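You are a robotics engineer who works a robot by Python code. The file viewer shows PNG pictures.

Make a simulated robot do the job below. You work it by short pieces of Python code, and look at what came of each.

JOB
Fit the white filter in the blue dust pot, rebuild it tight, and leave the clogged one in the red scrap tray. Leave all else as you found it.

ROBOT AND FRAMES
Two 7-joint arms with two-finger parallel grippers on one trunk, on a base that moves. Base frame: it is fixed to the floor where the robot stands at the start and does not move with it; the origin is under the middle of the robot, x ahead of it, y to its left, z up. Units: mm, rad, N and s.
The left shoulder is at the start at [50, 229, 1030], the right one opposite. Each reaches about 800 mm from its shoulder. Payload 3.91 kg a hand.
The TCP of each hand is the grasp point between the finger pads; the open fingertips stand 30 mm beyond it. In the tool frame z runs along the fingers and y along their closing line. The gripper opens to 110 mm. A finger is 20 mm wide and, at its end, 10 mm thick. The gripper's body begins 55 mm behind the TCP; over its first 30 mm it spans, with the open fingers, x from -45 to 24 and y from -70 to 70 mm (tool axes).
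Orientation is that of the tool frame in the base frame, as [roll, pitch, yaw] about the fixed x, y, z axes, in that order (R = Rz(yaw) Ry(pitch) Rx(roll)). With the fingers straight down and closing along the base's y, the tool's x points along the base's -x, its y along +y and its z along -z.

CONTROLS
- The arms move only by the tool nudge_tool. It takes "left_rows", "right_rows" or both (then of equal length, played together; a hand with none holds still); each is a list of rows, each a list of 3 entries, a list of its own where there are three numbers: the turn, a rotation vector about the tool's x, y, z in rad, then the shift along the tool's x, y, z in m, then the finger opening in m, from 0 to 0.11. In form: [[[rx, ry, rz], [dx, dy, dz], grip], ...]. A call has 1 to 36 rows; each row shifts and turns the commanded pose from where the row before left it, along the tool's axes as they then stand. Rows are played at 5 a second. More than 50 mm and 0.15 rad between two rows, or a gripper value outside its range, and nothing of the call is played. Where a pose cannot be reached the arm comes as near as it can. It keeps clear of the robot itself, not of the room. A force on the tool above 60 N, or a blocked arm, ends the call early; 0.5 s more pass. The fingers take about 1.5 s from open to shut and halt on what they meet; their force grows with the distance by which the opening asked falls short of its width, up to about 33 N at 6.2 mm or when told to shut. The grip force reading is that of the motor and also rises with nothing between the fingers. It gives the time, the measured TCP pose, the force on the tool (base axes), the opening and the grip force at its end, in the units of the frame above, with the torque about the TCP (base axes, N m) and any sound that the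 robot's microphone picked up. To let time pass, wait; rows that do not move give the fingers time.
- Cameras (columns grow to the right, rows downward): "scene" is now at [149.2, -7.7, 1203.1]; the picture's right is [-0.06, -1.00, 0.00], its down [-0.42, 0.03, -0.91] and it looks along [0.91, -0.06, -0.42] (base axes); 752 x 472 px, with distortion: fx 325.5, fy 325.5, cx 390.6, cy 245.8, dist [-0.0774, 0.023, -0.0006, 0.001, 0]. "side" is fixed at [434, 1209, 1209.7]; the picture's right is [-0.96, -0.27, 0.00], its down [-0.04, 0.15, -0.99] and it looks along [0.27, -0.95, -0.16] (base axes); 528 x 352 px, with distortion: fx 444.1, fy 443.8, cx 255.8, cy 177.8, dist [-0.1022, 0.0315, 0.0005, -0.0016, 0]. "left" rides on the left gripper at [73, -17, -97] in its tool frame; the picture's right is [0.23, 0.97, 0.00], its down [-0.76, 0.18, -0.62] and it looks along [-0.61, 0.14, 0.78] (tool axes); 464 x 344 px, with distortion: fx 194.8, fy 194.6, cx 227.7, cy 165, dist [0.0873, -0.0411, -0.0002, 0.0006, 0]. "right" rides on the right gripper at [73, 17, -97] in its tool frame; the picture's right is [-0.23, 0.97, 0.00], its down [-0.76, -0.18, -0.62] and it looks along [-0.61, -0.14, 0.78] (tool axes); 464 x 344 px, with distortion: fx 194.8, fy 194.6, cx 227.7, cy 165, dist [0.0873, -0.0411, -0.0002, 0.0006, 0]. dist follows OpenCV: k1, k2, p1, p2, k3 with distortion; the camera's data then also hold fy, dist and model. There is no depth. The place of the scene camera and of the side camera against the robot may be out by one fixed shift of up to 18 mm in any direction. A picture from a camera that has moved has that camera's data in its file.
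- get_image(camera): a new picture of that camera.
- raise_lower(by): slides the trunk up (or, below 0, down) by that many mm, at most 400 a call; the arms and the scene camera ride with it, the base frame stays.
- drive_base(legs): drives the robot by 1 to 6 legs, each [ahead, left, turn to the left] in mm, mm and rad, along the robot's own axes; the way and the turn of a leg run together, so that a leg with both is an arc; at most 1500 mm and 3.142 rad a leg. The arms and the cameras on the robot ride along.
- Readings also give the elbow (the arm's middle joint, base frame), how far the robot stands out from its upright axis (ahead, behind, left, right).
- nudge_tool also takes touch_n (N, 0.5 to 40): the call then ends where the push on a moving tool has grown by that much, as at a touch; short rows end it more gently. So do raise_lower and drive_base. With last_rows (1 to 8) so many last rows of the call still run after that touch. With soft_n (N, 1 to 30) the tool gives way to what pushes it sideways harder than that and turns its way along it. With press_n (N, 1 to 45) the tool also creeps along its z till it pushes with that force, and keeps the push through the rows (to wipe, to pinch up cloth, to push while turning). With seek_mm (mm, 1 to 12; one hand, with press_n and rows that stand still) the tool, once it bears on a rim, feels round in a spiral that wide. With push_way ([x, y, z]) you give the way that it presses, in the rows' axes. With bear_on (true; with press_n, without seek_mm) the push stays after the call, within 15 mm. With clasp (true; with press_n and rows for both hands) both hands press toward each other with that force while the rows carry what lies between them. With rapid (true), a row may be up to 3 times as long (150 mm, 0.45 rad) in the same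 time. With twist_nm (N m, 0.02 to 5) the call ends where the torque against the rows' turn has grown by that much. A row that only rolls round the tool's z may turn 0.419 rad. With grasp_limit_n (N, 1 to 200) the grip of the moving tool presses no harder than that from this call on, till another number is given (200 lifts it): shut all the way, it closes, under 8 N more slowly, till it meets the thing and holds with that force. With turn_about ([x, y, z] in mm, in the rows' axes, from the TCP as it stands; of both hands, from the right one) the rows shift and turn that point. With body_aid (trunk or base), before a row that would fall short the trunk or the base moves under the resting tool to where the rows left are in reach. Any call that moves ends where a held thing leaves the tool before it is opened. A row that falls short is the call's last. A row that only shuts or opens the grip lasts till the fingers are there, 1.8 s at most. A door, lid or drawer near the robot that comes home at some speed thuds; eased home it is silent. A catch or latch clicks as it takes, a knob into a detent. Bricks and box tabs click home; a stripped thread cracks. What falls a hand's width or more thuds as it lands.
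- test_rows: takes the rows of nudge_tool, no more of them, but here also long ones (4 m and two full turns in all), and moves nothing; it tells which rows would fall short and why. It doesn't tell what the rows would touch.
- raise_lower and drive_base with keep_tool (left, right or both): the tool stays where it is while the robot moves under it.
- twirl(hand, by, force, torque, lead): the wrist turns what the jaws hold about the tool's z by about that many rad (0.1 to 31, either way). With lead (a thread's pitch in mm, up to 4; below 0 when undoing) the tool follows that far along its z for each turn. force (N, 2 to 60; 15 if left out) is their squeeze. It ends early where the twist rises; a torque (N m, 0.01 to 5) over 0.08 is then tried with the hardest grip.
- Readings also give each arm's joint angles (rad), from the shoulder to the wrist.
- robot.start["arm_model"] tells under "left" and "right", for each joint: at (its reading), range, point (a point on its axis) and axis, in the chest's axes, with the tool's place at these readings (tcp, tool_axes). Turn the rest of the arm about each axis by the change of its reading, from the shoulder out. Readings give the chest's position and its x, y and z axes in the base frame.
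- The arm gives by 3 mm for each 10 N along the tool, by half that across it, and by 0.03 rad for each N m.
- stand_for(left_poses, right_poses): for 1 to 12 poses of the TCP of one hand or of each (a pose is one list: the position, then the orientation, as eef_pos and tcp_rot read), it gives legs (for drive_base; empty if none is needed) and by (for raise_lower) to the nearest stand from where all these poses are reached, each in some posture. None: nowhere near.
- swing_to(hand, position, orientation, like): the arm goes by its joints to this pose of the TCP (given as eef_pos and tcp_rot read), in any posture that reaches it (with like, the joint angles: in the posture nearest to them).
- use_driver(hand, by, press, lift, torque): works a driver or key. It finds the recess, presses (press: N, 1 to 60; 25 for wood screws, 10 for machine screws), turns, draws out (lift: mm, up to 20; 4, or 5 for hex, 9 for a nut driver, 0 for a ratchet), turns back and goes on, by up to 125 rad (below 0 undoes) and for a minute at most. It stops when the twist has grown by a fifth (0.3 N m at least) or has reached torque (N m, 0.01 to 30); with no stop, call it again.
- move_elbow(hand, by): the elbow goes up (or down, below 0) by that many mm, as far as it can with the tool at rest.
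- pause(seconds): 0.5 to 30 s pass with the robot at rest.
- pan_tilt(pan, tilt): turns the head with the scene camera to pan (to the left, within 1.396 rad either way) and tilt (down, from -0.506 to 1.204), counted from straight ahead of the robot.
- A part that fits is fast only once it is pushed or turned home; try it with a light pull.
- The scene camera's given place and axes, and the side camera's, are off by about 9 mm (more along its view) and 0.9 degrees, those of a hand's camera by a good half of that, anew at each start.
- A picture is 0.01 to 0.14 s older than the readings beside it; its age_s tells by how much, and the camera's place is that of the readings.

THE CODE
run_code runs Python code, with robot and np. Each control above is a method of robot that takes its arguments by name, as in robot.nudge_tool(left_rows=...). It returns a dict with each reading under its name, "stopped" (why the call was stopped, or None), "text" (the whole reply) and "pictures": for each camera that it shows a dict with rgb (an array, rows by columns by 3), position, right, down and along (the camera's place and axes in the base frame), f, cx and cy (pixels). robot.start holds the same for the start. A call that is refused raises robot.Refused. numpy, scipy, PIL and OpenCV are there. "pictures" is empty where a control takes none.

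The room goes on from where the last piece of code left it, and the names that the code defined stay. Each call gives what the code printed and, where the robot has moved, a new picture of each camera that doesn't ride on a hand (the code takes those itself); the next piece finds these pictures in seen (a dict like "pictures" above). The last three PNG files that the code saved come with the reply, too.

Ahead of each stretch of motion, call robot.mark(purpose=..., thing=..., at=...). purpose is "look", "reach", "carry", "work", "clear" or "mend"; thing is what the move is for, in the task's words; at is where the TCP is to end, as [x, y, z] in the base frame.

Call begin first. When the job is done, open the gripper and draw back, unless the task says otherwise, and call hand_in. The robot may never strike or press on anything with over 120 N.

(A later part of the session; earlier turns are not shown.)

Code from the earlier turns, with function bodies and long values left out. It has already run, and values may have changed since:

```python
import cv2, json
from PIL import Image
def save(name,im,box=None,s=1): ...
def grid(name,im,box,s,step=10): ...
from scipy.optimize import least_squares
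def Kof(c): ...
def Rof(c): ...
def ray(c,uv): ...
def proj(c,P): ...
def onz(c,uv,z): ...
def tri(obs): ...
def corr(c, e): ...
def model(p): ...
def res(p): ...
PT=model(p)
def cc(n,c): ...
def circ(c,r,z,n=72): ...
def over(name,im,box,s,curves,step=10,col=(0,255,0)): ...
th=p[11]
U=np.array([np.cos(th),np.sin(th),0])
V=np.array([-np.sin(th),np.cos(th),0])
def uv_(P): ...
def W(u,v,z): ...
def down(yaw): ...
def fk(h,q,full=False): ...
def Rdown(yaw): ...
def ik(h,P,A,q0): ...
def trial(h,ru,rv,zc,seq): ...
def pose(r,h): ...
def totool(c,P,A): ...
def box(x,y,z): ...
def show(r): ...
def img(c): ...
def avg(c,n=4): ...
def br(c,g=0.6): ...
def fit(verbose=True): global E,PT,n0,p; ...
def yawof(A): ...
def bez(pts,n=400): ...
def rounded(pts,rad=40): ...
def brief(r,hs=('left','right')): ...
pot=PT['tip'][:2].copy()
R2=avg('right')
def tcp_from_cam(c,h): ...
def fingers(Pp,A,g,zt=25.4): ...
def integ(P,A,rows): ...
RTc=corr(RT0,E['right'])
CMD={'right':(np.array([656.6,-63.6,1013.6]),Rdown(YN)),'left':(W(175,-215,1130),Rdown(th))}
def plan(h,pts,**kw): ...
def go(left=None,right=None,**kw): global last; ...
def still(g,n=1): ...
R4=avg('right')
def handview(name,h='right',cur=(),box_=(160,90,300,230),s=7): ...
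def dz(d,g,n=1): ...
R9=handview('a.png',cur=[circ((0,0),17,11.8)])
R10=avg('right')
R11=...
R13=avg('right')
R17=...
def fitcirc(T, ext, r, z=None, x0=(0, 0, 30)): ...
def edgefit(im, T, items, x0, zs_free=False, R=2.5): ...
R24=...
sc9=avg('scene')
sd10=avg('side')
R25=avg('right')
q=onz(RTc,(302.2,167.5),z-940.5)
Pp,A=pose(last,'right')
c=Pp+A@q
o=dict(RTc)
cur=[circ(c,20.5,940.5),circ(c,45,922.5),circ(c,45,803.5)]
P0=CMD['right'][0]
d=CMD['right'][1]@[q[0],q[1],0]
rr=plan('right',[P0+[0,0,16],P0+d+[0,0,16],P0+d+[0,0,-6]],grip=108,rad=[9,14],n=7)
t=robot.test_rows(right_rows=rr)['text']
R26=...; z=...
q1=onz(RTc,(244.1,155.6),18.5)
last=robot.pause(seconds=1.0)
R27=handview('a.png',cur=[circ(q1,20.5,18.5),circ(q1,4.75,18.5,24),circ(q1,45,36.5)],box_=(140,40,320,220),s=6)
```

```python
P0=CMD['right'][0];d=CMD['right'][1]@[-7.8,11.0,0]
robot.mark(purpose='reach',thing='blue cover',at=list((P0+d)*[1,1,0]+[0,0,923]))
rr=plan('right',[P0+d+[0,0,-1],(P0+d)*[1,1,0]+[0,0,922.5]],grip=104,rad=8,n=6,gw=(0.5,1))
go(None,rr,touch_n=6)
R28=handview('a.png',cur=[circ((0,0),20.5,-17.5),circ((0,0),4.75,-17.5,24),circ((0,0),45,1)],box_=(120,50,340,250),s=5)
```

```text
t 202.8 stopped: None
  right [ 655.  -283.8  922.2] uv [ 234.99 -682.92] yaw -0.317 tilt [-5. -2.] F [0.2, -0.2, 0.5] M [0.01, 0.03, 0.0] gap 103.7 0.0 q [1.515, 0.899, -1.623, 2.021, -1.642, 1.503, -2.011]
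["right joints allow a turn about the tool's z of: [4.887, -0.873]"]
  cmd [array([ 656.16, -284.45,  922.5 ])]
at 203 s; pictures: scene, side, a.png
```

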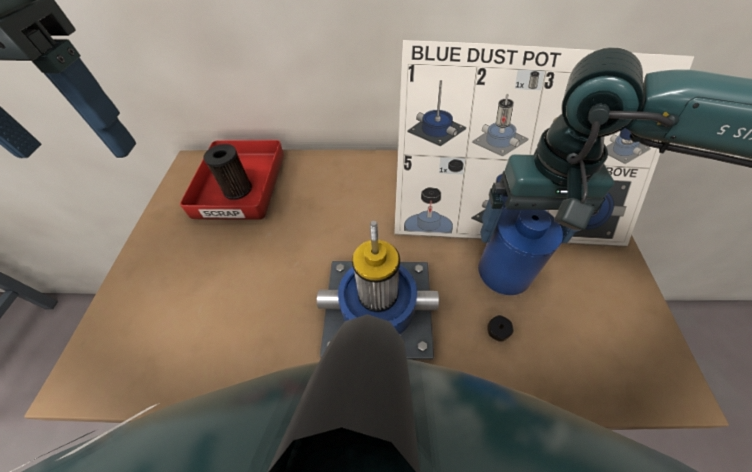

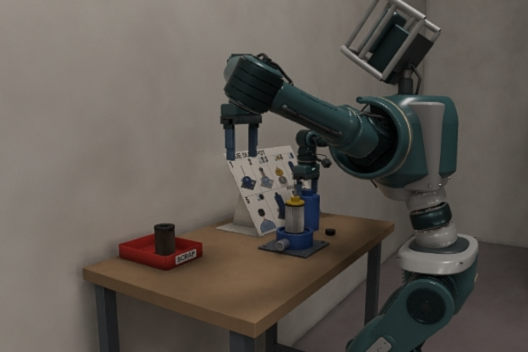

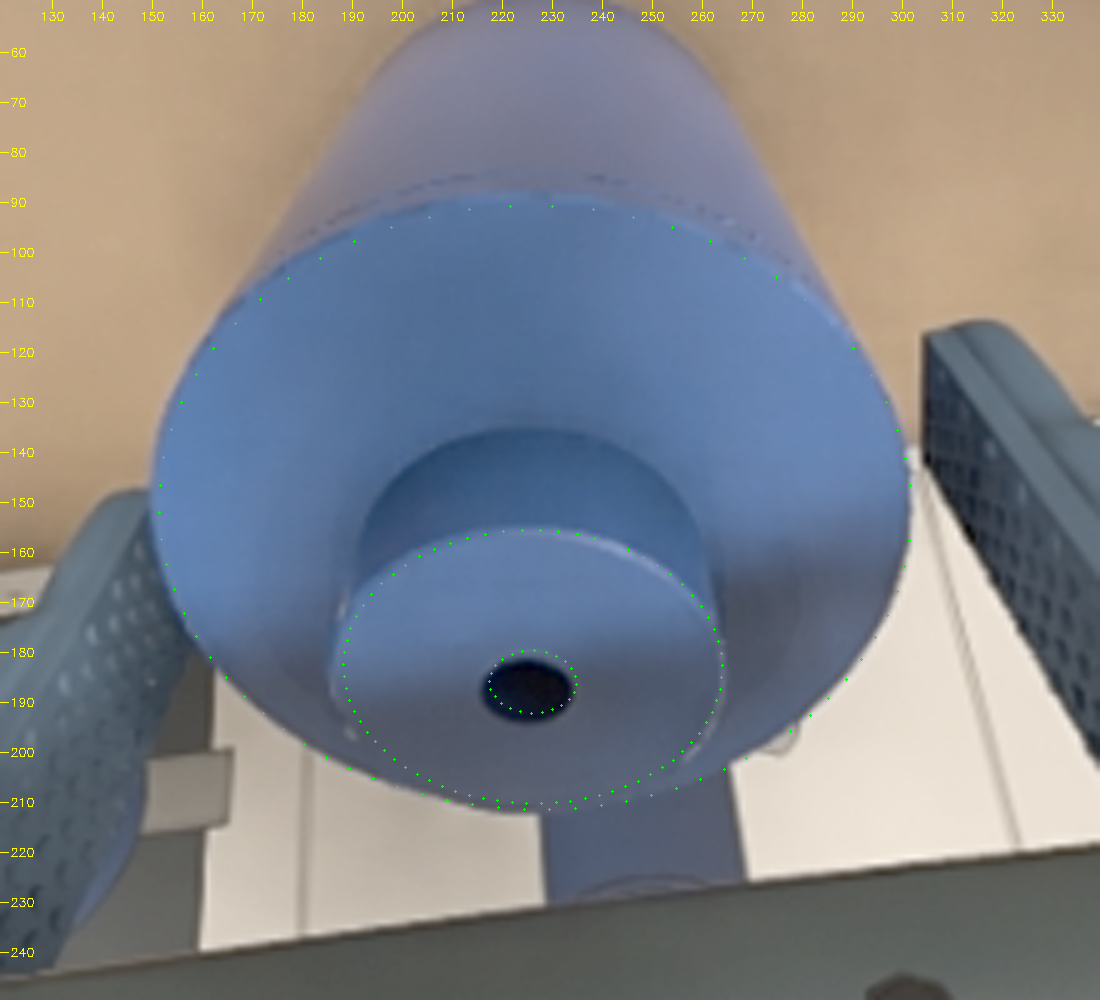

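```python
go(None,still(0,2))
R29=avg('right')
AXR=np.array([656.6,-63.9,0])+1.3*U
robot.mark(purpose='carry',thing='blue cover, over the filter',at=list(AXR+[0,0,968]))
P0=CMD['right'][0]*[1,1,0]
rr=plan('right',[P0+[0,0,1170],AXR+[0,0,1175],AXR+[0,0,1135]],grip=0,rad=[110,30],step=36)
for i in range(len(rr)):
    q=integ(*CMD['right'],rr[:i+1])[0];print(uv_(q),q[2].round(),end='; ')
t=robot.test_rows(right_rows=rr)['text'];print(len(rr),t)
if 'every row' in t and 87<last['right_finger_gap']<92:
    go(None,rr)
    z=last['right_eef_pos'][2]
    R30=handview('a.png',cur=[circ((0,0),20.5,-17.5),circ((0,0),4.75,-17.5,24),circ((0,0),45,1),circ((0,0),45,120),circ((0,0),55,z-855)],box_=(120,10,340,230),s=5)
    sd11=avg('side');over('b.png',br(cc('side',sd11)),(265,120,325,245),8,[circ(pot,4,1008,24),circ(pot,45,z-120),circ(pot,45,z-1)]);
    sc10=avg('scene');over('c.png',cc('scene',sc10),(290,40,460,340),4,[circ(pot,45,z-120),circ(pot,4.75,z+17.5),circ(pot,45,z-1),circ(pot,55,855)]);
```

```text
t 203.8 stopped: None
  right [ 655.  -283.8  922.4] uv [ 234.99 -682.92] yaw -0.317 tilt [-4. -2.] F [0.2, 0.5, 0.1] M [0.1, 0.0, 0.0] gap 89.8 32.9 q [1.515, 0.899, -1.623, 2.021, -1.642, 1.503, -2.011]
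["right joints allow a turn about the tool's z of: [4.887, -0.873]"]
  cmd [array([ 656.16, -284.45,  922.5 ])]
[ 236.29 -683.17] 939.0; [ 236.29 -683.17] 973.0; [ 236.29 -683.17] 1006.0; [ 236.29 -683.17] 1040.0; [ 236.15 -682.75] 1073.0; [ 234.39 -677.24] 1106.0; [ 229.78 -662.92] 1136.0; [ 222.05 -638.86] 1158.0; [ 212.45 -608.99] 1169.0; [ 202.27 -577.32] 1173.0; [ 192.02 -545.42] 1173.0; [ 181.77 -513.53] 1174.0; [ 171.85 -482.64] 1169.0; [ 168.94 -473.6 ] 1147.0; [ 168.93 -473.58] 1135.0; 15 every row is in reach
t 207.3 stopped: None
  right [ 658.7  -62.8 1133.3] uv [ 169.28 -471.88] yaw -0.317 tilt [-5. -2.] F [-0.5, -0.7, -3.3] M [0.0, 0.0, 0.02] gap 89.8 33.3 q [2.066, 0.243, -1.511, 1.766, -1.061, 1.646, -1.58]
["right joints allow a turn about the tool's z of: [5.411, -1.571]"]
  cmd [array([ 657.83,  -64.31, 1135.  ])]
at 207 s; pictures: scene, side, a.png, b.png, c.png
```

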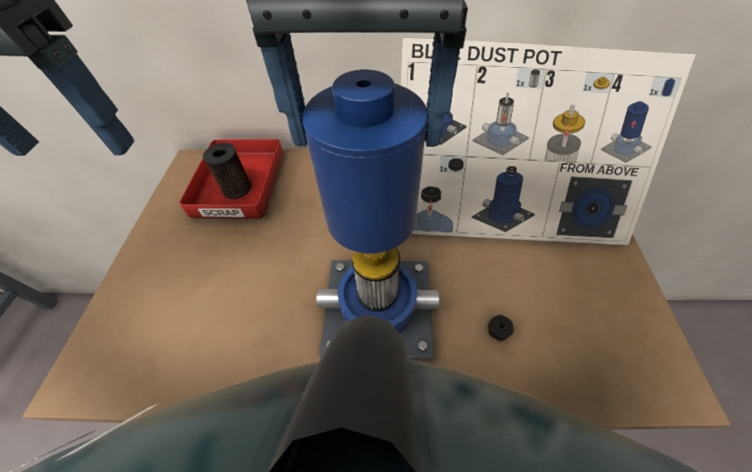

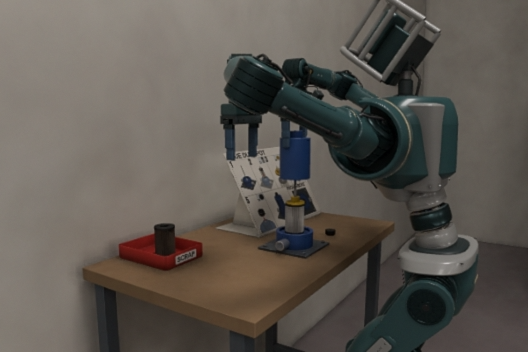

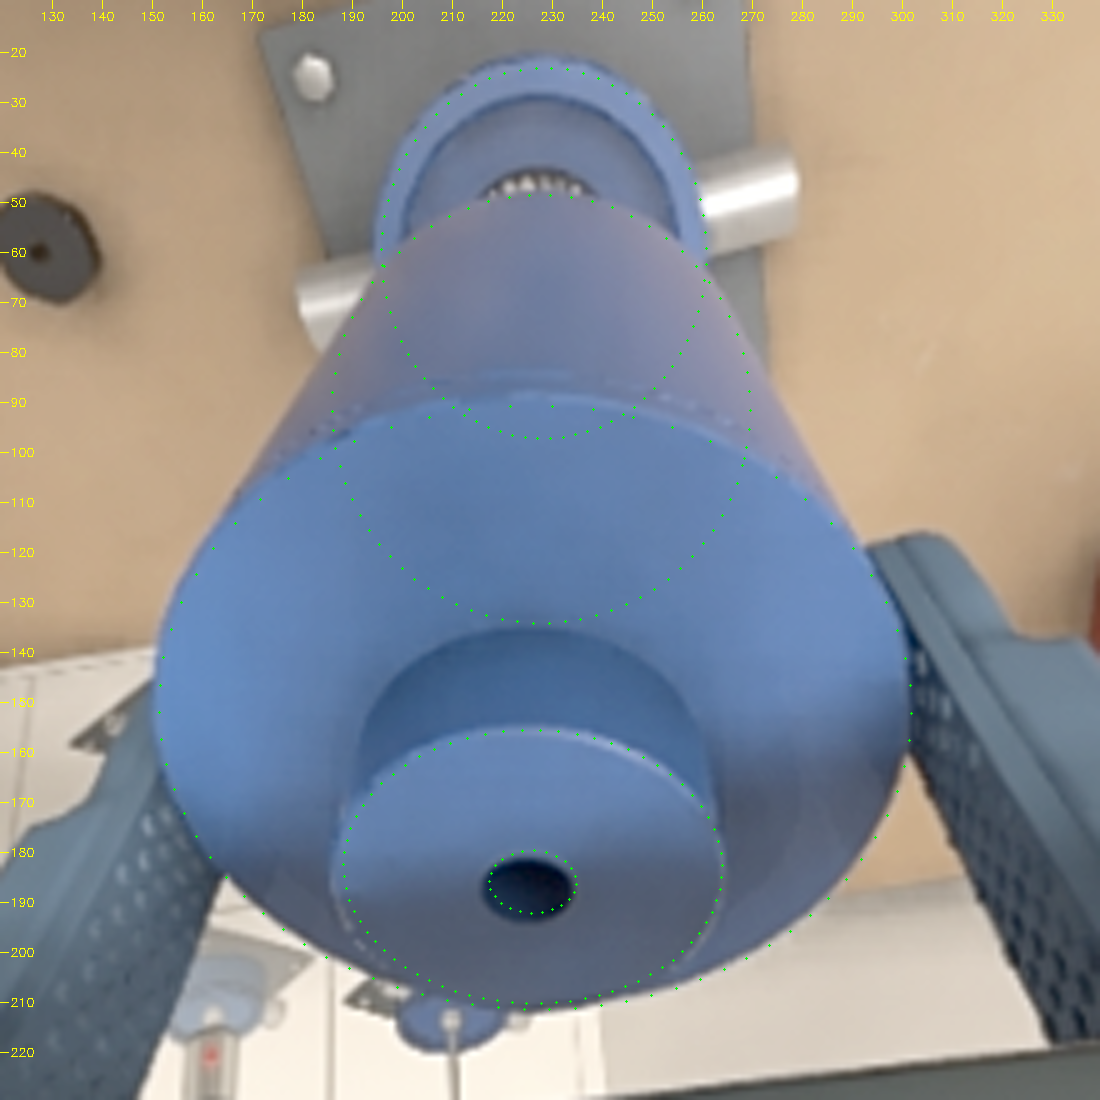

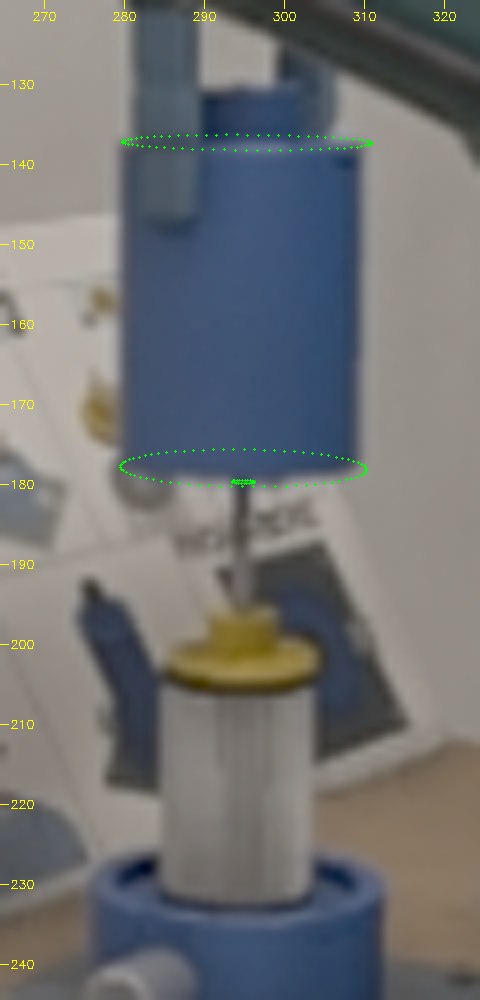

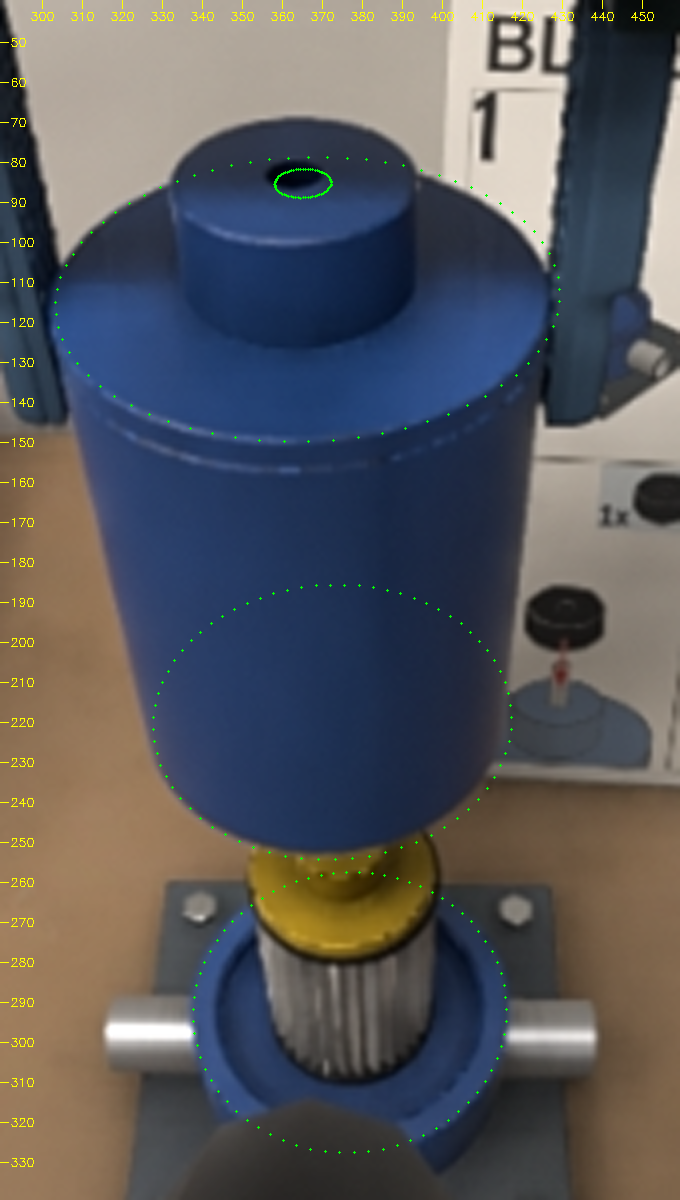

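```python
robot.mark(purpose='work',thing='blue cover, down over the filter',at=list(AXR+[0,0,968]))
tg=CMD['right'][0]-0.7*V-0.4*U;tg[2]=1023
go(None,plan('right',[tg],grip=0,step=22))
z=last['right_eef_pos'][2]
R31=avg('right',6)
def pair(name,ims,box_,s):
    Image.fromarray(np.hstack([grid(None,br(i),box_,s) for i in ims])).save(name)
pair('a.png',[R31,R4],(140,0,310,140),5)
sc11=avg('scene');over('c.png',cc('scene',sc11),(320,120,430,300),6,[circ(pot,45,z-120),circ(pot,4.75,z+17.5),circ(pot,45,z-1),circ(pot,55,855)]);
sd12=avg('side');over('b.png',br(cc('side',sd12)),(265,150,325,255),9,[circ(pot,45,z-120),circ(pot,45,z-1),circ(pot,55,855)]);
```

```text
t 209.1 stopped: None
  right [ 657.1  -65.8 1022.4] uv [ 168.7  -475.23] yaw -0.317 tilt [-5. -2.] F [-0.3, 0.4, -4.0] M [0.0, -0.02, 0.01] gap 89.8 32.8 q [1.913, 0.255, -1.684, 1.927, -1.264, 1.438, -1.506]
["right joints allow a turn about the tool's z of: [5.411, -1.571]"]
  cmd [array([ 657.24,  -64.85, 1023.  ])]
at 209 s; pictures: scene, side, a.png, c.png, b.png
```

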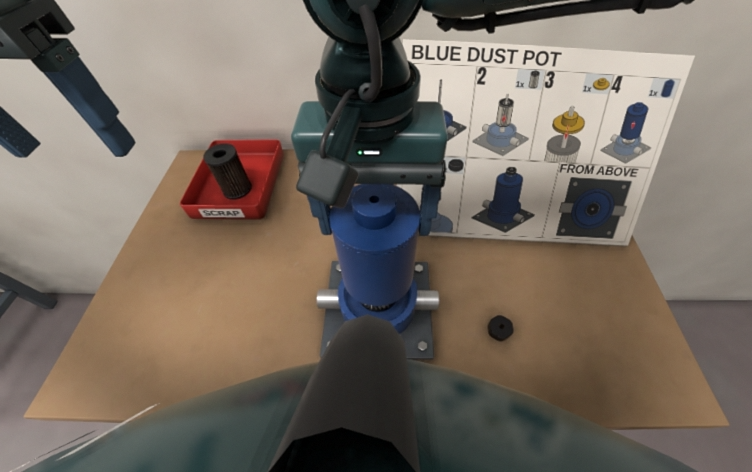

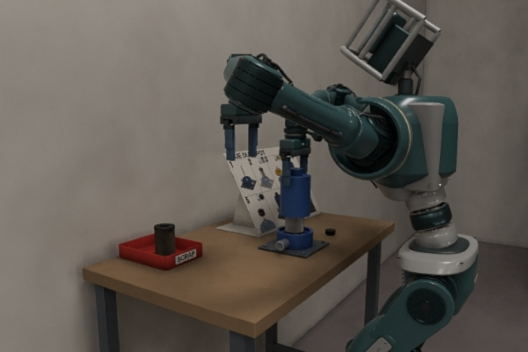

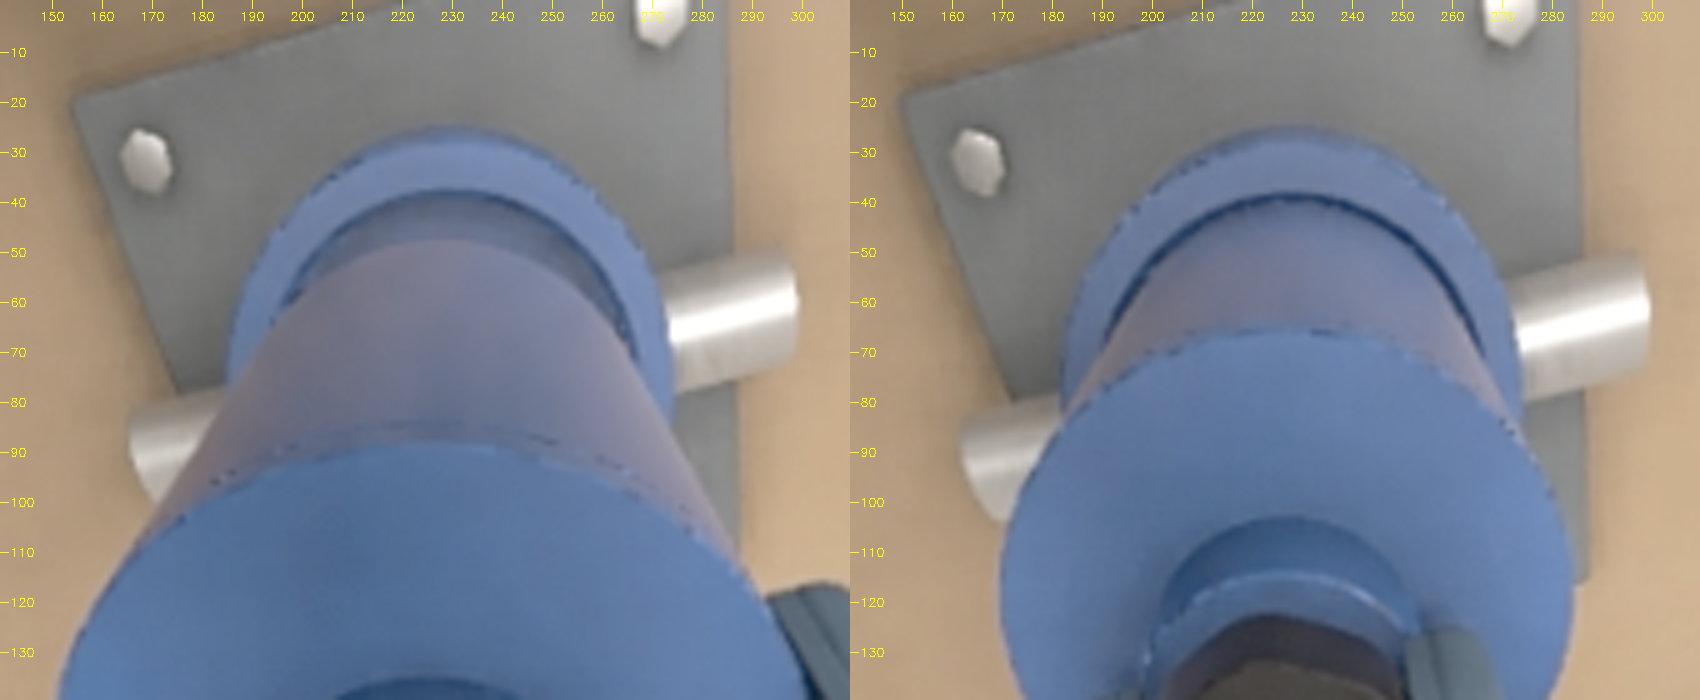

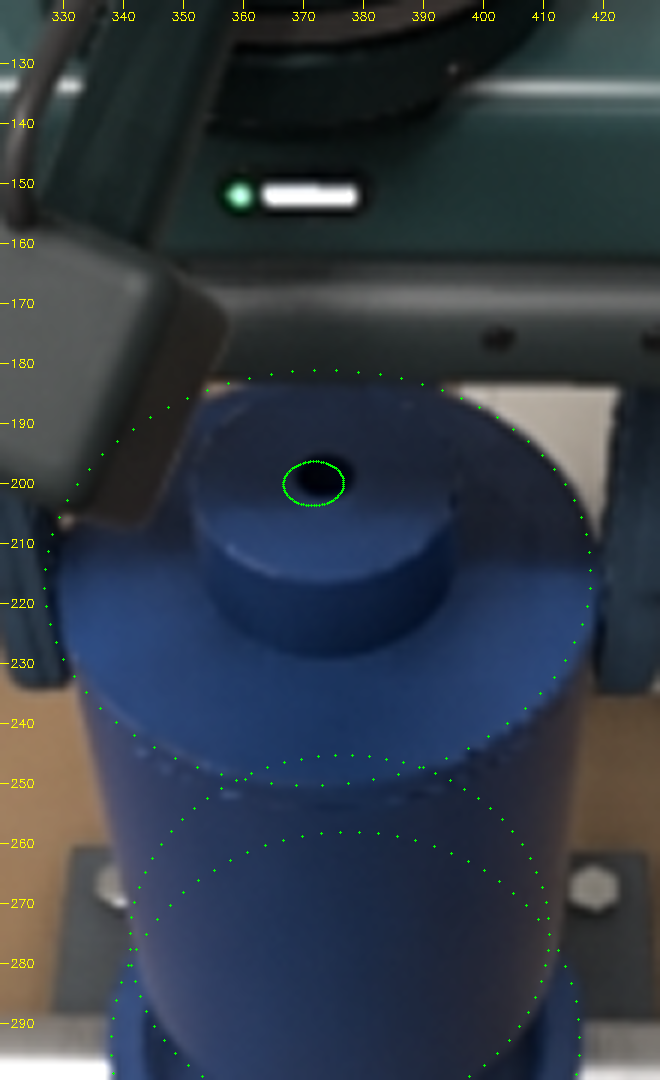

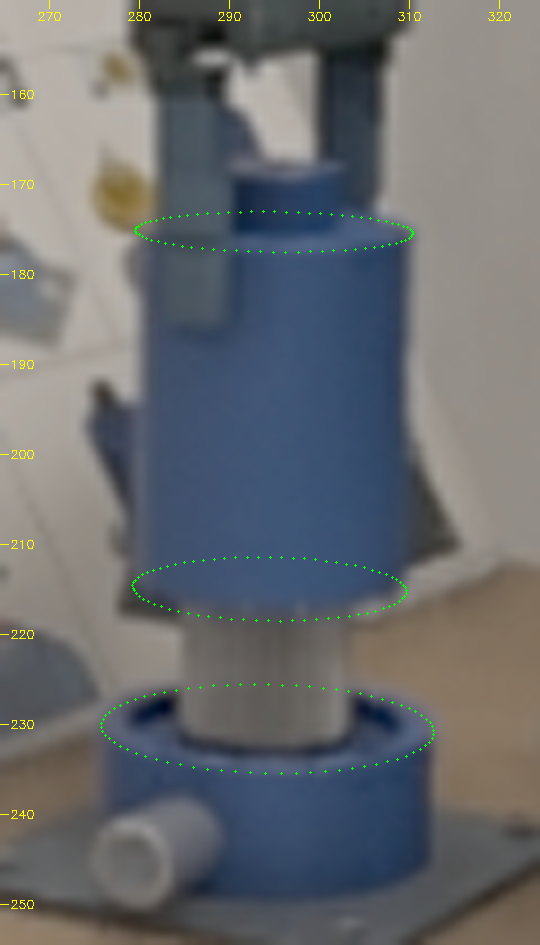

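```python
def wcam(Pp,A,T):
    c=dict(T);c['position']=Pp+A@T['position']
    for k in ('right','down','along'): c[k]=A@T[k]
    return c
from scipy.ndimage import map_coordinates
def reloc(ref,Pref,Aref,im,P,A,pts):
    # find the shift of the hand that lines up fixed marks with the reference picture
    g=lambda i: cv2.GaussianBlur(i['rgb'].astype(np.float32).mean(2),(0,0),0.8)
    g0,g1=g(ref),g(im);u0=proj(wcam(Pref,Aref,RTc),pts)
    ok=(u0[:,1]>3);v0=map_coordinates(g0,u0[ok][:,::-1].T,order=1)
    def f(d):
        u1=proj(wcam(P+d[:3],A,RTc),pts[ok]);return map_coordinates(g1,u1[:,::-1].T,order=1,mode='nearest')*d[3]+d[4]-v0
    s=least_squares(f,[0,0,0,1,0],loss='soft_l1',f_scale=4,diff_step=None,x_scale=[1,1,1,.05,5]);return P+s.x[:3],np.std(s.fun)
def patch(c,r,z):
    x,y=np.meshgrid(np.arange(-r,r+.1,.8),np.arange(-r,r+.1,.8));return np.c_[c[0]+x.ravel(),c[1]+y.ravel(),np.full(x.size,z)]
rim=np.vstack([np.c_[pot[0]+r_*np.cos(t),pot[1]+r_*np.sin(t),np.full(len(t),855)] for r_ in np.arange(47,58,.7) for t in [th+np.pi+np.radians(np.arange(-65,66,2.))]])
MARK=np.vstack([patch(PT['bFR'],10,814),patch(PT['FR'],8,810),rim,patch(pot+85*V[:2],8,838),patch(pot-85*V[:2],8,838)])
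Aof=lambda im: tcp_from_cam(im,'right')[1]
refs={'R4':(R4,(226.1,160.0),1014.6),'R11':(R11,(224.3,165.5),1010.2),'R17':(R17,(223.9,165.5),1009.8),'R2':(R2,(225.6,119.9),1072.7)}
def rod_in_tool(im,z):
    out=[]
    for k,(ref,uv,zr) in refs.items():
        Ar=Aof(ref);Pr=np.r_[pot,1008]-Ar@onz(RTc,uv,zr-1008)
        P,e=reloc(ref,Pr,Ar,im,np.r_[pot,z],Aof(im),MARK);q=Aof(im).T@(np.r_[pot,1008]-P);out.append(q);print(k,q,round(e,1))
    return np.mean(out,0)
print(rod_in_tool(R31,1022.4))
print('cover hole now',onz(RTc,(225.4,187.7),-19),'before',onz(RTc,(225.8,189.6),-19))
print(fitcirc(RTc,(216.3,234.6,181.3,194.1),4.75,z=-19),fitcirc(RTc,(185.7,264,154.6,None),21,x0=(0,0,-19)))
```

```text
R4 [ 0.18  0.53 15.65] 8.6
R11 [ 0.65  0.98 15.54] 7.6
R17 [ 0.65  1.31 16.76] 7.8
R2 [ 0.46  0.81 15.8 ] 8.6
[ 0.49  0.91 15.94]
cover hole now [  0.31  -0.29 -19.  ] before [ -1.15  -0.4  -19.  ]
(array([ 0.2 , -0.29, 30.  ]), array([ 0.36, -0.36,  0.11, -0.15,  0.  ])) (array([  0.76,  -0.5 , -18.28]), array([-0.,  0.,  0.,  0.]))
at 209 s; pictures: none, as the robot has not moved
```

```python
rr=[[[0,0,0],[0,0.0013,0.002],0.0]]+dz(2,0,7)+dz(5,0,6)+dz(2,0,3)+dz(1.5,0,5)
go(None,rr,touch_n=7)
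z=last['right_eef_pos'][2]
R32=avg('right');pair('a.png',[R32,R13],(140,20,320,240),4)
```

```text
t 214.0 stopped: stopped in row 22 (right hand): the force on the tool changed by as much as was asked; the commanded pose now lies on the row's line, as far along as the tool got
  right [657.2 -64.  967.6] uv [ 168.24 -473.49] yaw -0.317 tilt [-5. -2.] F [0.5, 0.0, -3.1] M [0.02, 0.02, 0.02] gap 89.8 33.1 q [1.82, 0.234, -1.77, 1.948, -1.389, 1.356, -1.468]
["right joints allow a turn about the tool's z of: [5.236, -1.571]", "stopped in row 22 (right hand): the force on the tool changed by as much as was asked; the commanded pose now lies on the row's line, as far along as the tool got"]
  cmd [array([657.2, -64. , 967.6])]
at 214 s; pictures: scene, side, a.png
```

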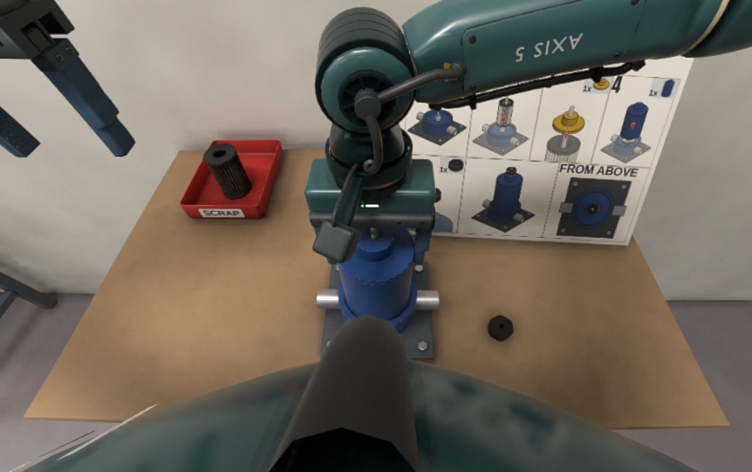

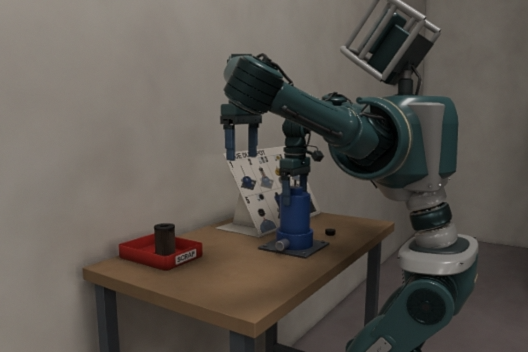

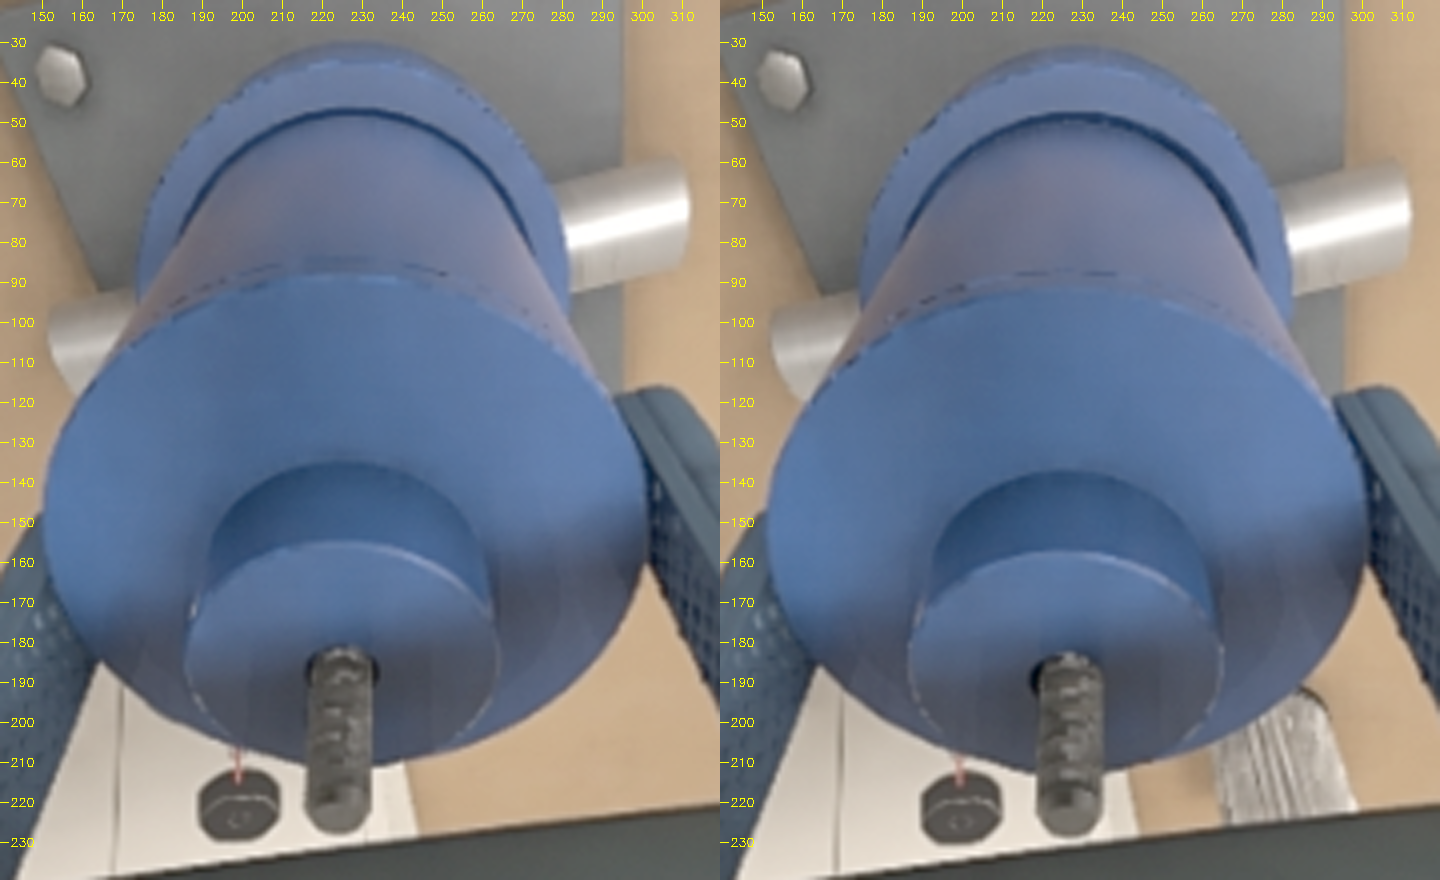

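```python
CMD['right']=(np.array([657.3,-63.9,967.5]),Rdown(th))
robot.mark(purpose='clear',thing='blue cover',at=[657.3,-63.9,1060])
go(None,dz(0.6,0)+still(106,1))
N0=np.array([565.2,-222.5,0])
robot.mark(purpose='reach',thing='black nut',at=list(N0+[0,0,832]))
P0=CMD['right'][0]*[1,1,0]
rr=plan('right',[P0+[0,0,1075],N0+[0,0,1050],N0+[0,0,866]],grip=56,rad=[35,80],gw=(0.35,0.8),step=38)
for i in range(len(rr)):
    q=integ(*CMD['right'],rr[:i+1])[0];print(uv_(q),q[2].round(),round(rr[i][2]*1000),end='; ')
t=robot.test_rows(right_rows=rr)['text'];print(len(rr),t)
if 'every row' in t:
    go(None,rr)
    z=last['right_eef_pos'][2]
    R33=handview('a.png',cur=[circ((0,0),17.5,z-819.8),circ((0,0),3.8,z-819.8,24)],box_=(170,70,290,190),s=8)
```

```text
t 214.6 stopped: None
  right [657.4 -63.8 967.7] uv [ 168.36 -473.23] yaw -0.317 tilt [-5. -2.] F [0.0, -0.1, -0.1] M [0.02, -0.02, 0.01] gap 105.8 0.0 q [1.82, 0.234, -1.77, 1.946, -1.389, 1.356, -1.468]
["right joints allow a turn about the tool's z of: [5.236, -1.571]"]
  cmd [array([657.3, -63.9, 966.9])]
[ 168.3  -473.36] 986.0 106; [ 168.3  -473.36] 1023.0 106; [ 167.36 -477.83] 1060.0 106; [ 160.37 -511.03] 1070.0 106; [ 152.69 -547.5 ] 1065.0 102; [ 145.01 -583.93] 1059.0 92; [ 137.81 -618.14] 1046.0 83; [ 132.63 -642.75] 1019.0 73; [ 130.62 -652.3 ] 983.0 63; [ 130.51 -652.82] 945.0 56; [ 130.51 -652.82] 907.0 56; [ 130.51 -652.82] 879.0 56; [ 130.51 -652.82] 866.0 56; 13 every row is in reach
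t 217.7 stopped: None
  right [ 564.9 -221.6  865.3] uv [ 129.94 -652.06] yaw -0.324 tilt [-2.  1.] F [-0.2, 0.0, -0.2] M [0.04, -0.02, 0.02] gap 55.6 0.0 q [1.559, 0.866, -1.943, 2.346, -1.848, 1.307, -1.611]
["right joints allow a turn about the tool's z of: [4.712, -1.396]"]
  cmd [array([ 565.2, -222.5,  866. ])]
at 218 s; pictures: scene, side, a.png
```

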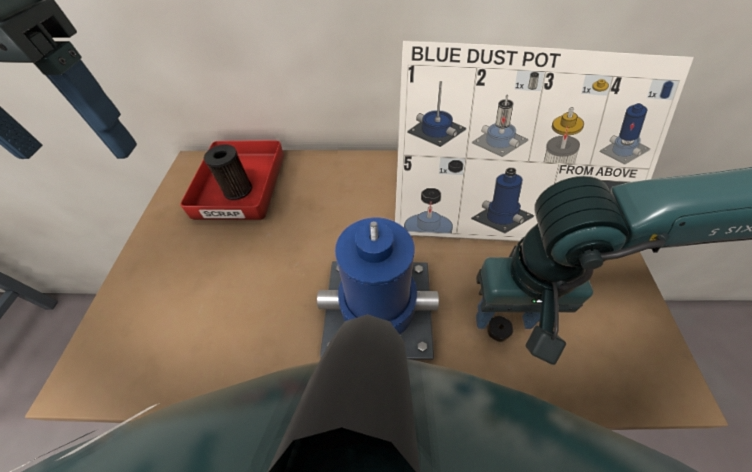

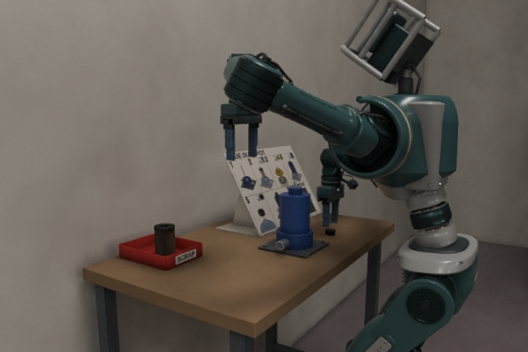

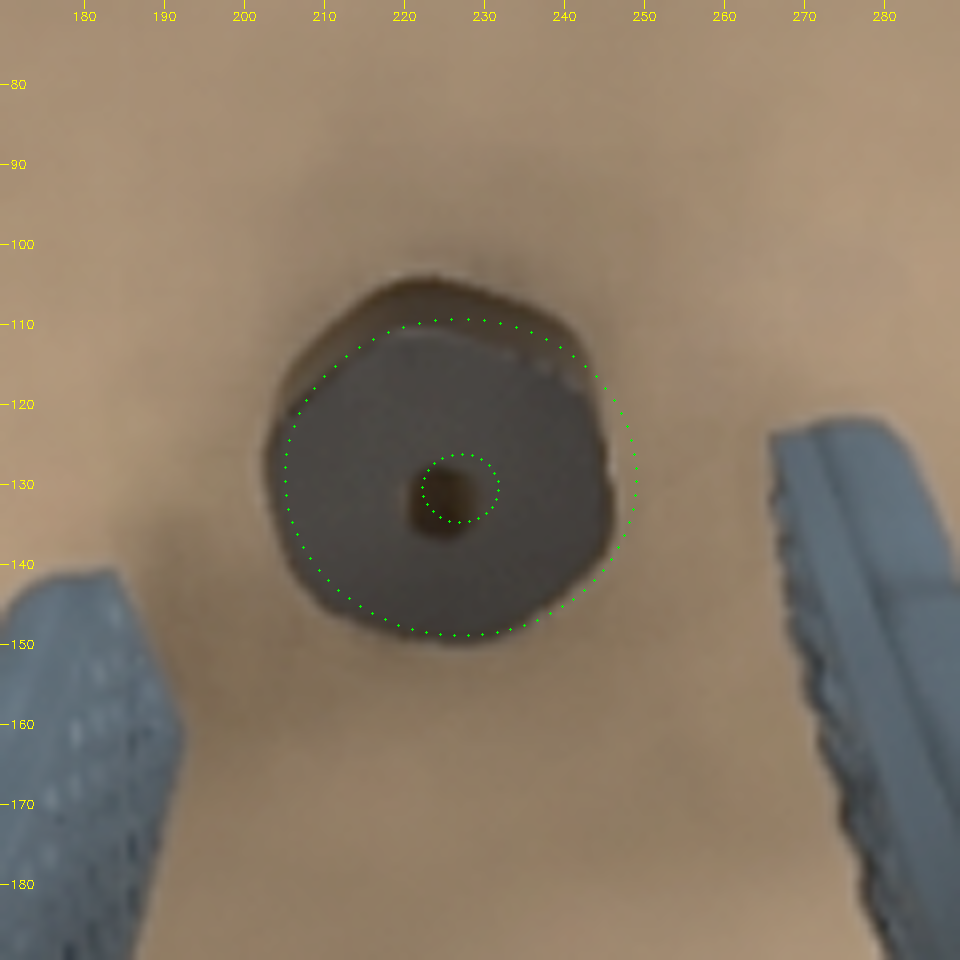

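```python
q=onz(RTc,(224.5,132.3),45.5);q0=onz(RTc,(226.2,157.0),11.5);print(q,q0)
tg=CMD['right'][0]+CMD['right'][1]@[(q[0]-q0[0])*.8,(q[1]-q0[1])*.7,0];tg[2]=832.6
go(None,plan('right',[tg],grip=46,n=5),touch_n=4)
R34=avg('right');pair('a.png',[R34,R10],(170,100,290,200),6)
```

```text
[-1.01 -2.37 45.5 ] [-1.27 -0.6  11.5 ]
t 219.6 stopped: None
  right [ 562.6 -223.5  833.9] uv [ 128.35 -654.59] yaw -0.324 tilt [-2.  1.] F [-0.5, 0.6, 0.5] M [0.0, -0.02, -0.03] gap 46.1 0.0 q [1.499, 0.846, -2.007, 2.302, -1.946, 1.248, -1.602]
["right joints allow a turn about the tool's z of: [4.712, -1.571]"]
  cmd [array([ 564.61, -223.61,  832.6 ])]
at 220 s; pictures: scene, side, a.png
```

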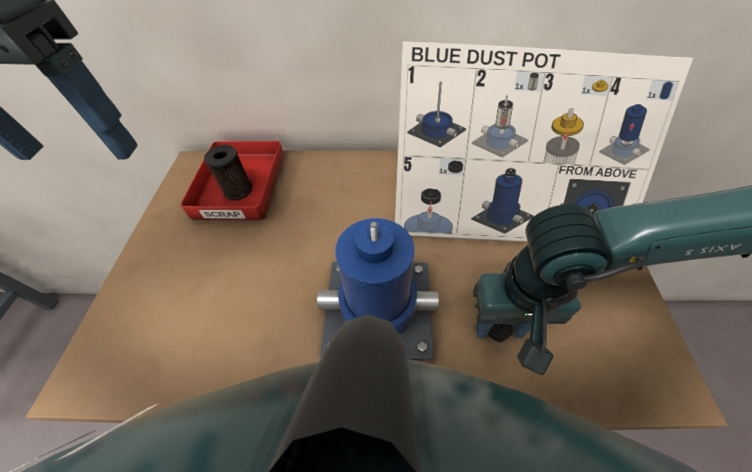

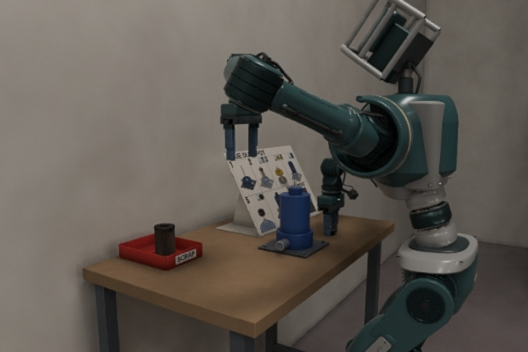

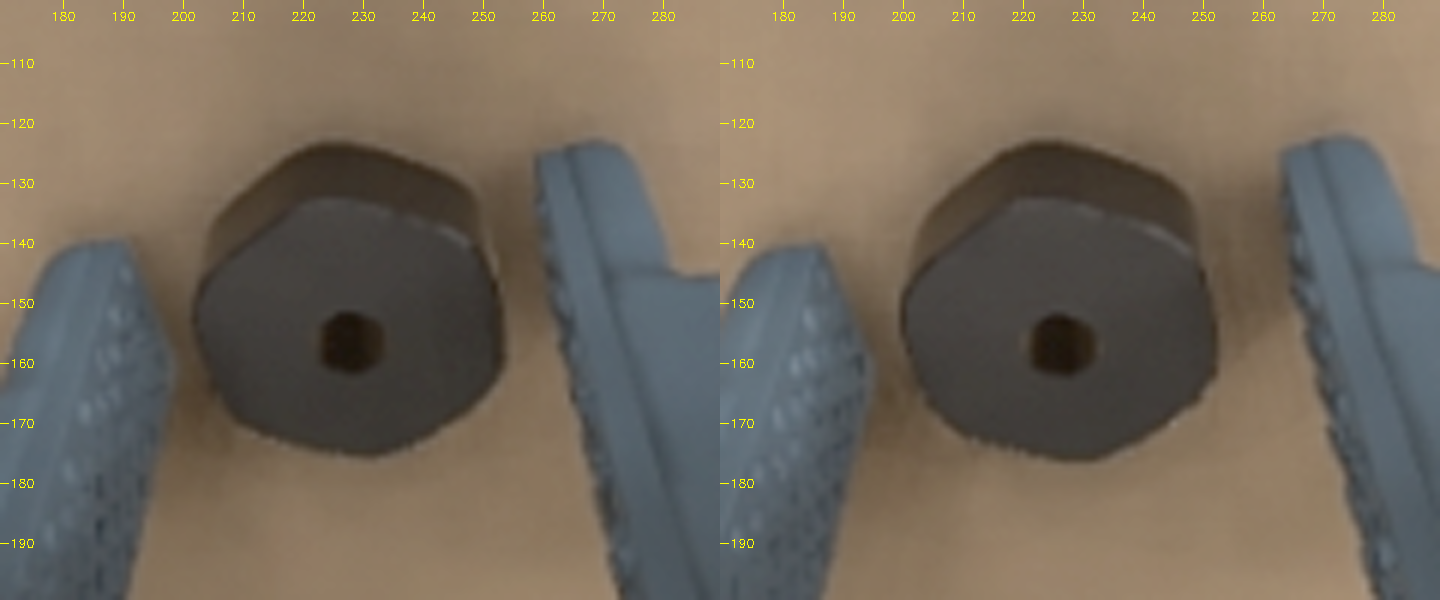

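```python
tg=CMD['right'][0]+1.5*U+0.5*V+[0,0,-0.8]
go(None,plan('right',[tg],grip=44,n=1)+still(44,1)+still(0,2))
R35=avg('right');pair('a.png',[R35,R9],(170,100,290,200),6)
```

```text
t 220.8 stopped: None
  right [ 565.  -222.6  833.4] uv [ 130.35 -652.98] yaw -0.324 tilt [-2.  1.] F [-0.5, 0.9, 0.0] M [0.02, 0.01, -0.03] gap 34.7 32.6 q [1.499, 0.841, -2.005, 2.297, -1.944, 1.246, -1.602]
["right joints allow a turn about the tool's z of: [4.712, -1.571]"]
  cmd [array([ 566.19, -223.61,  831.8 ])]
at 221 s; pictures: scene, side, a.png
```

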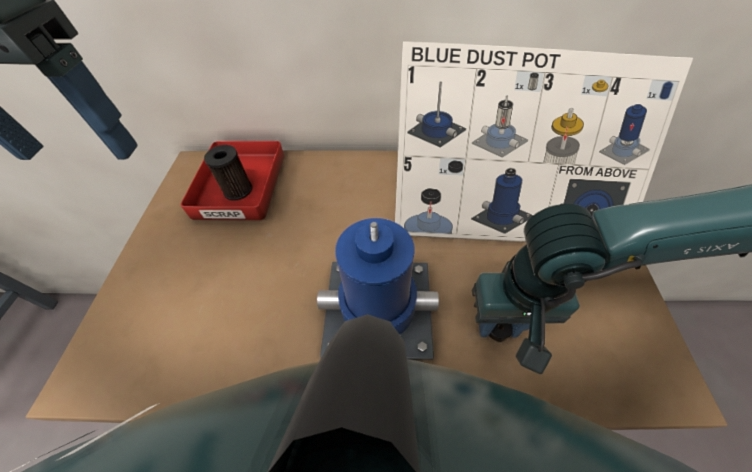

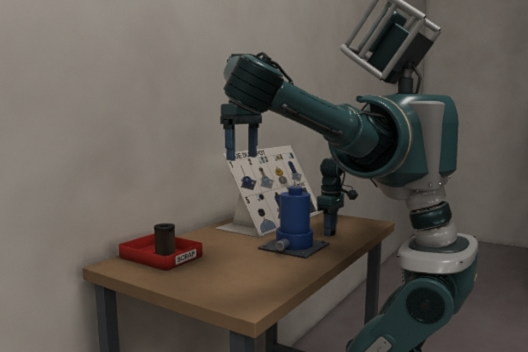

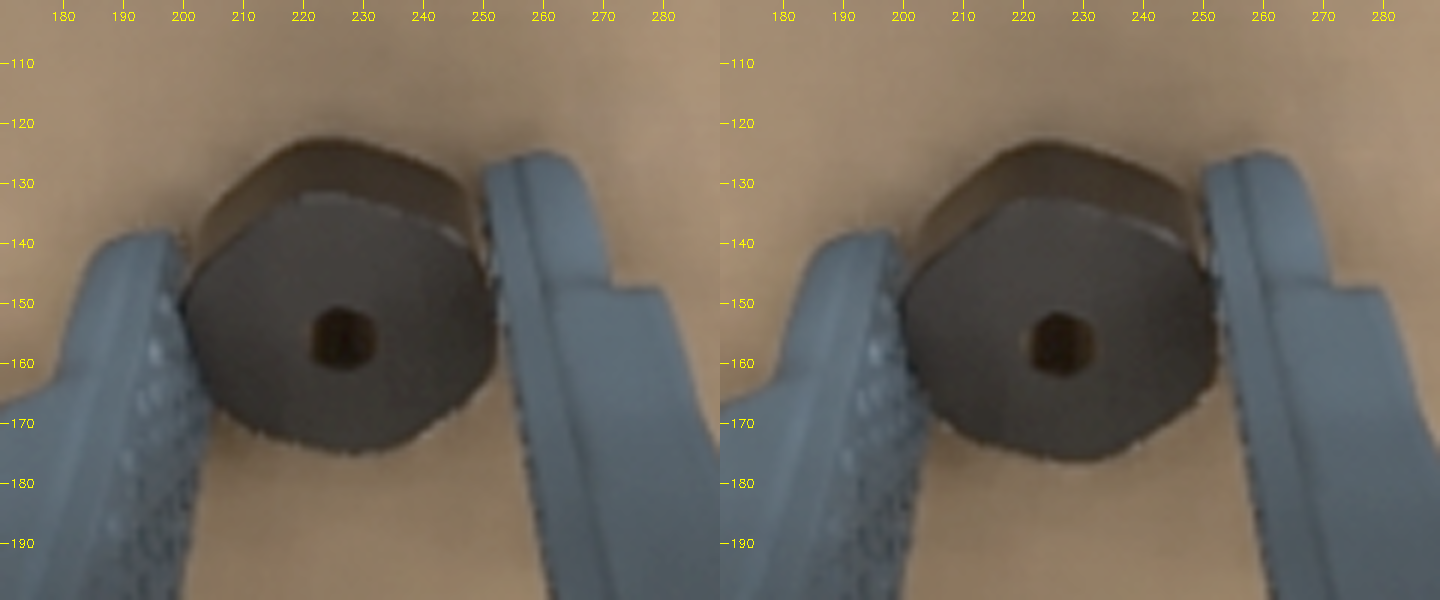

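```python
AXN=np.array([657.0,-64.2,0])
robot.mark(purpose='carry',thing='black nut, onto the rod',at=list(AXN+[0,0,1023]))
P0=CMD['right'][0]*[1,1,0]
rr=plan('right',[P0+[0,0,1070],AXN+[0,0,1075],AXN+[0,0,1044]],grip=0,rad=[90,25],step=36,yaw=th)
for i in range(len(rr)):
    q=integ(*CMD['right'],rr[:i+1])[0];print(uv_(q),q[2].round(),end='; ')
t=robot.test_rows(right_rows=rr)['text'];print(len(rr),t)
if 'every row' in t:
    go(None,rr)
    z=last['right_eef_pos'][2]
    R36=handview('a.png',cur=[circ((0,0),17.5,13.5),circ((0,0),21,z-986),circ((0,0),45,z-967)],box_=(150,30,310,190),s=6)
    print(rod_in_tool(R36,z))
    sc12=avg('scene');over('c.png',br(cc('scene',sc12)),(340,180,410,270),11,[circ(pot,4,1008,24),circ(pot,3.8,z-13.5,24),circ(pot,21,986)]);
    sd13=avg('side');over('b.png',br(cc('side',sd13)),(275,155,315,205),16,[circ(pot,4,1008,24),circ(pot,17.5,z-29.5)]);
```

```text
[ 131.8  -653.57] 849.0; [ 131.8  -653.57] 885.0; [ 131.8  -653.57] 920.0; [ 131.8  -653.57] 956.0; [ 131.87 -653.21] 991.0; [ 133.34 -645.94] 1025.0; [ 137.43 -625.68] 1054.0; [ 143.69 -594.65] 1069.0; [ 150.63 -560.29] 1073.0; [ 157.63 -525.64] 1074.0; [ 164.62 -491.02] 1074.0; [ 168.02 -474.2 ] 1056.0; [ 168.11 -473.74] 1044.0; 13 every row is in reach
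t 223.8 stopped: None
  right [ 654.9  -61.2 1046.4] uv [ 165.17 -471.55] yaw -0.324 tilt [-2.  1.] F [-0.2, -1.1, -0.7] M [0.0, 0.0, 0.0] gap 34.7 32.7 q [1.934, 0.251, -1.634, 1.909, -1.227, 1.485, -1.499]
["right joints allow a turn about the tool's z of: [5.411, -1.571]"]
  cmd [array([ 657. ,  -64.2, 1044. ])]
R4 [-1.61 -1.38 37.9 ] 4.8
R11 [-1.15 -1.05 38.41] 4.4
R17 [-1.1  -1.01 38.15] 5.7
R2 [-1.24 -1.18 38.24] 4.5
[-1.27 -1.16 38.18]
at 224 s; pictures: scene, side, a.png, c.png, b.png
```

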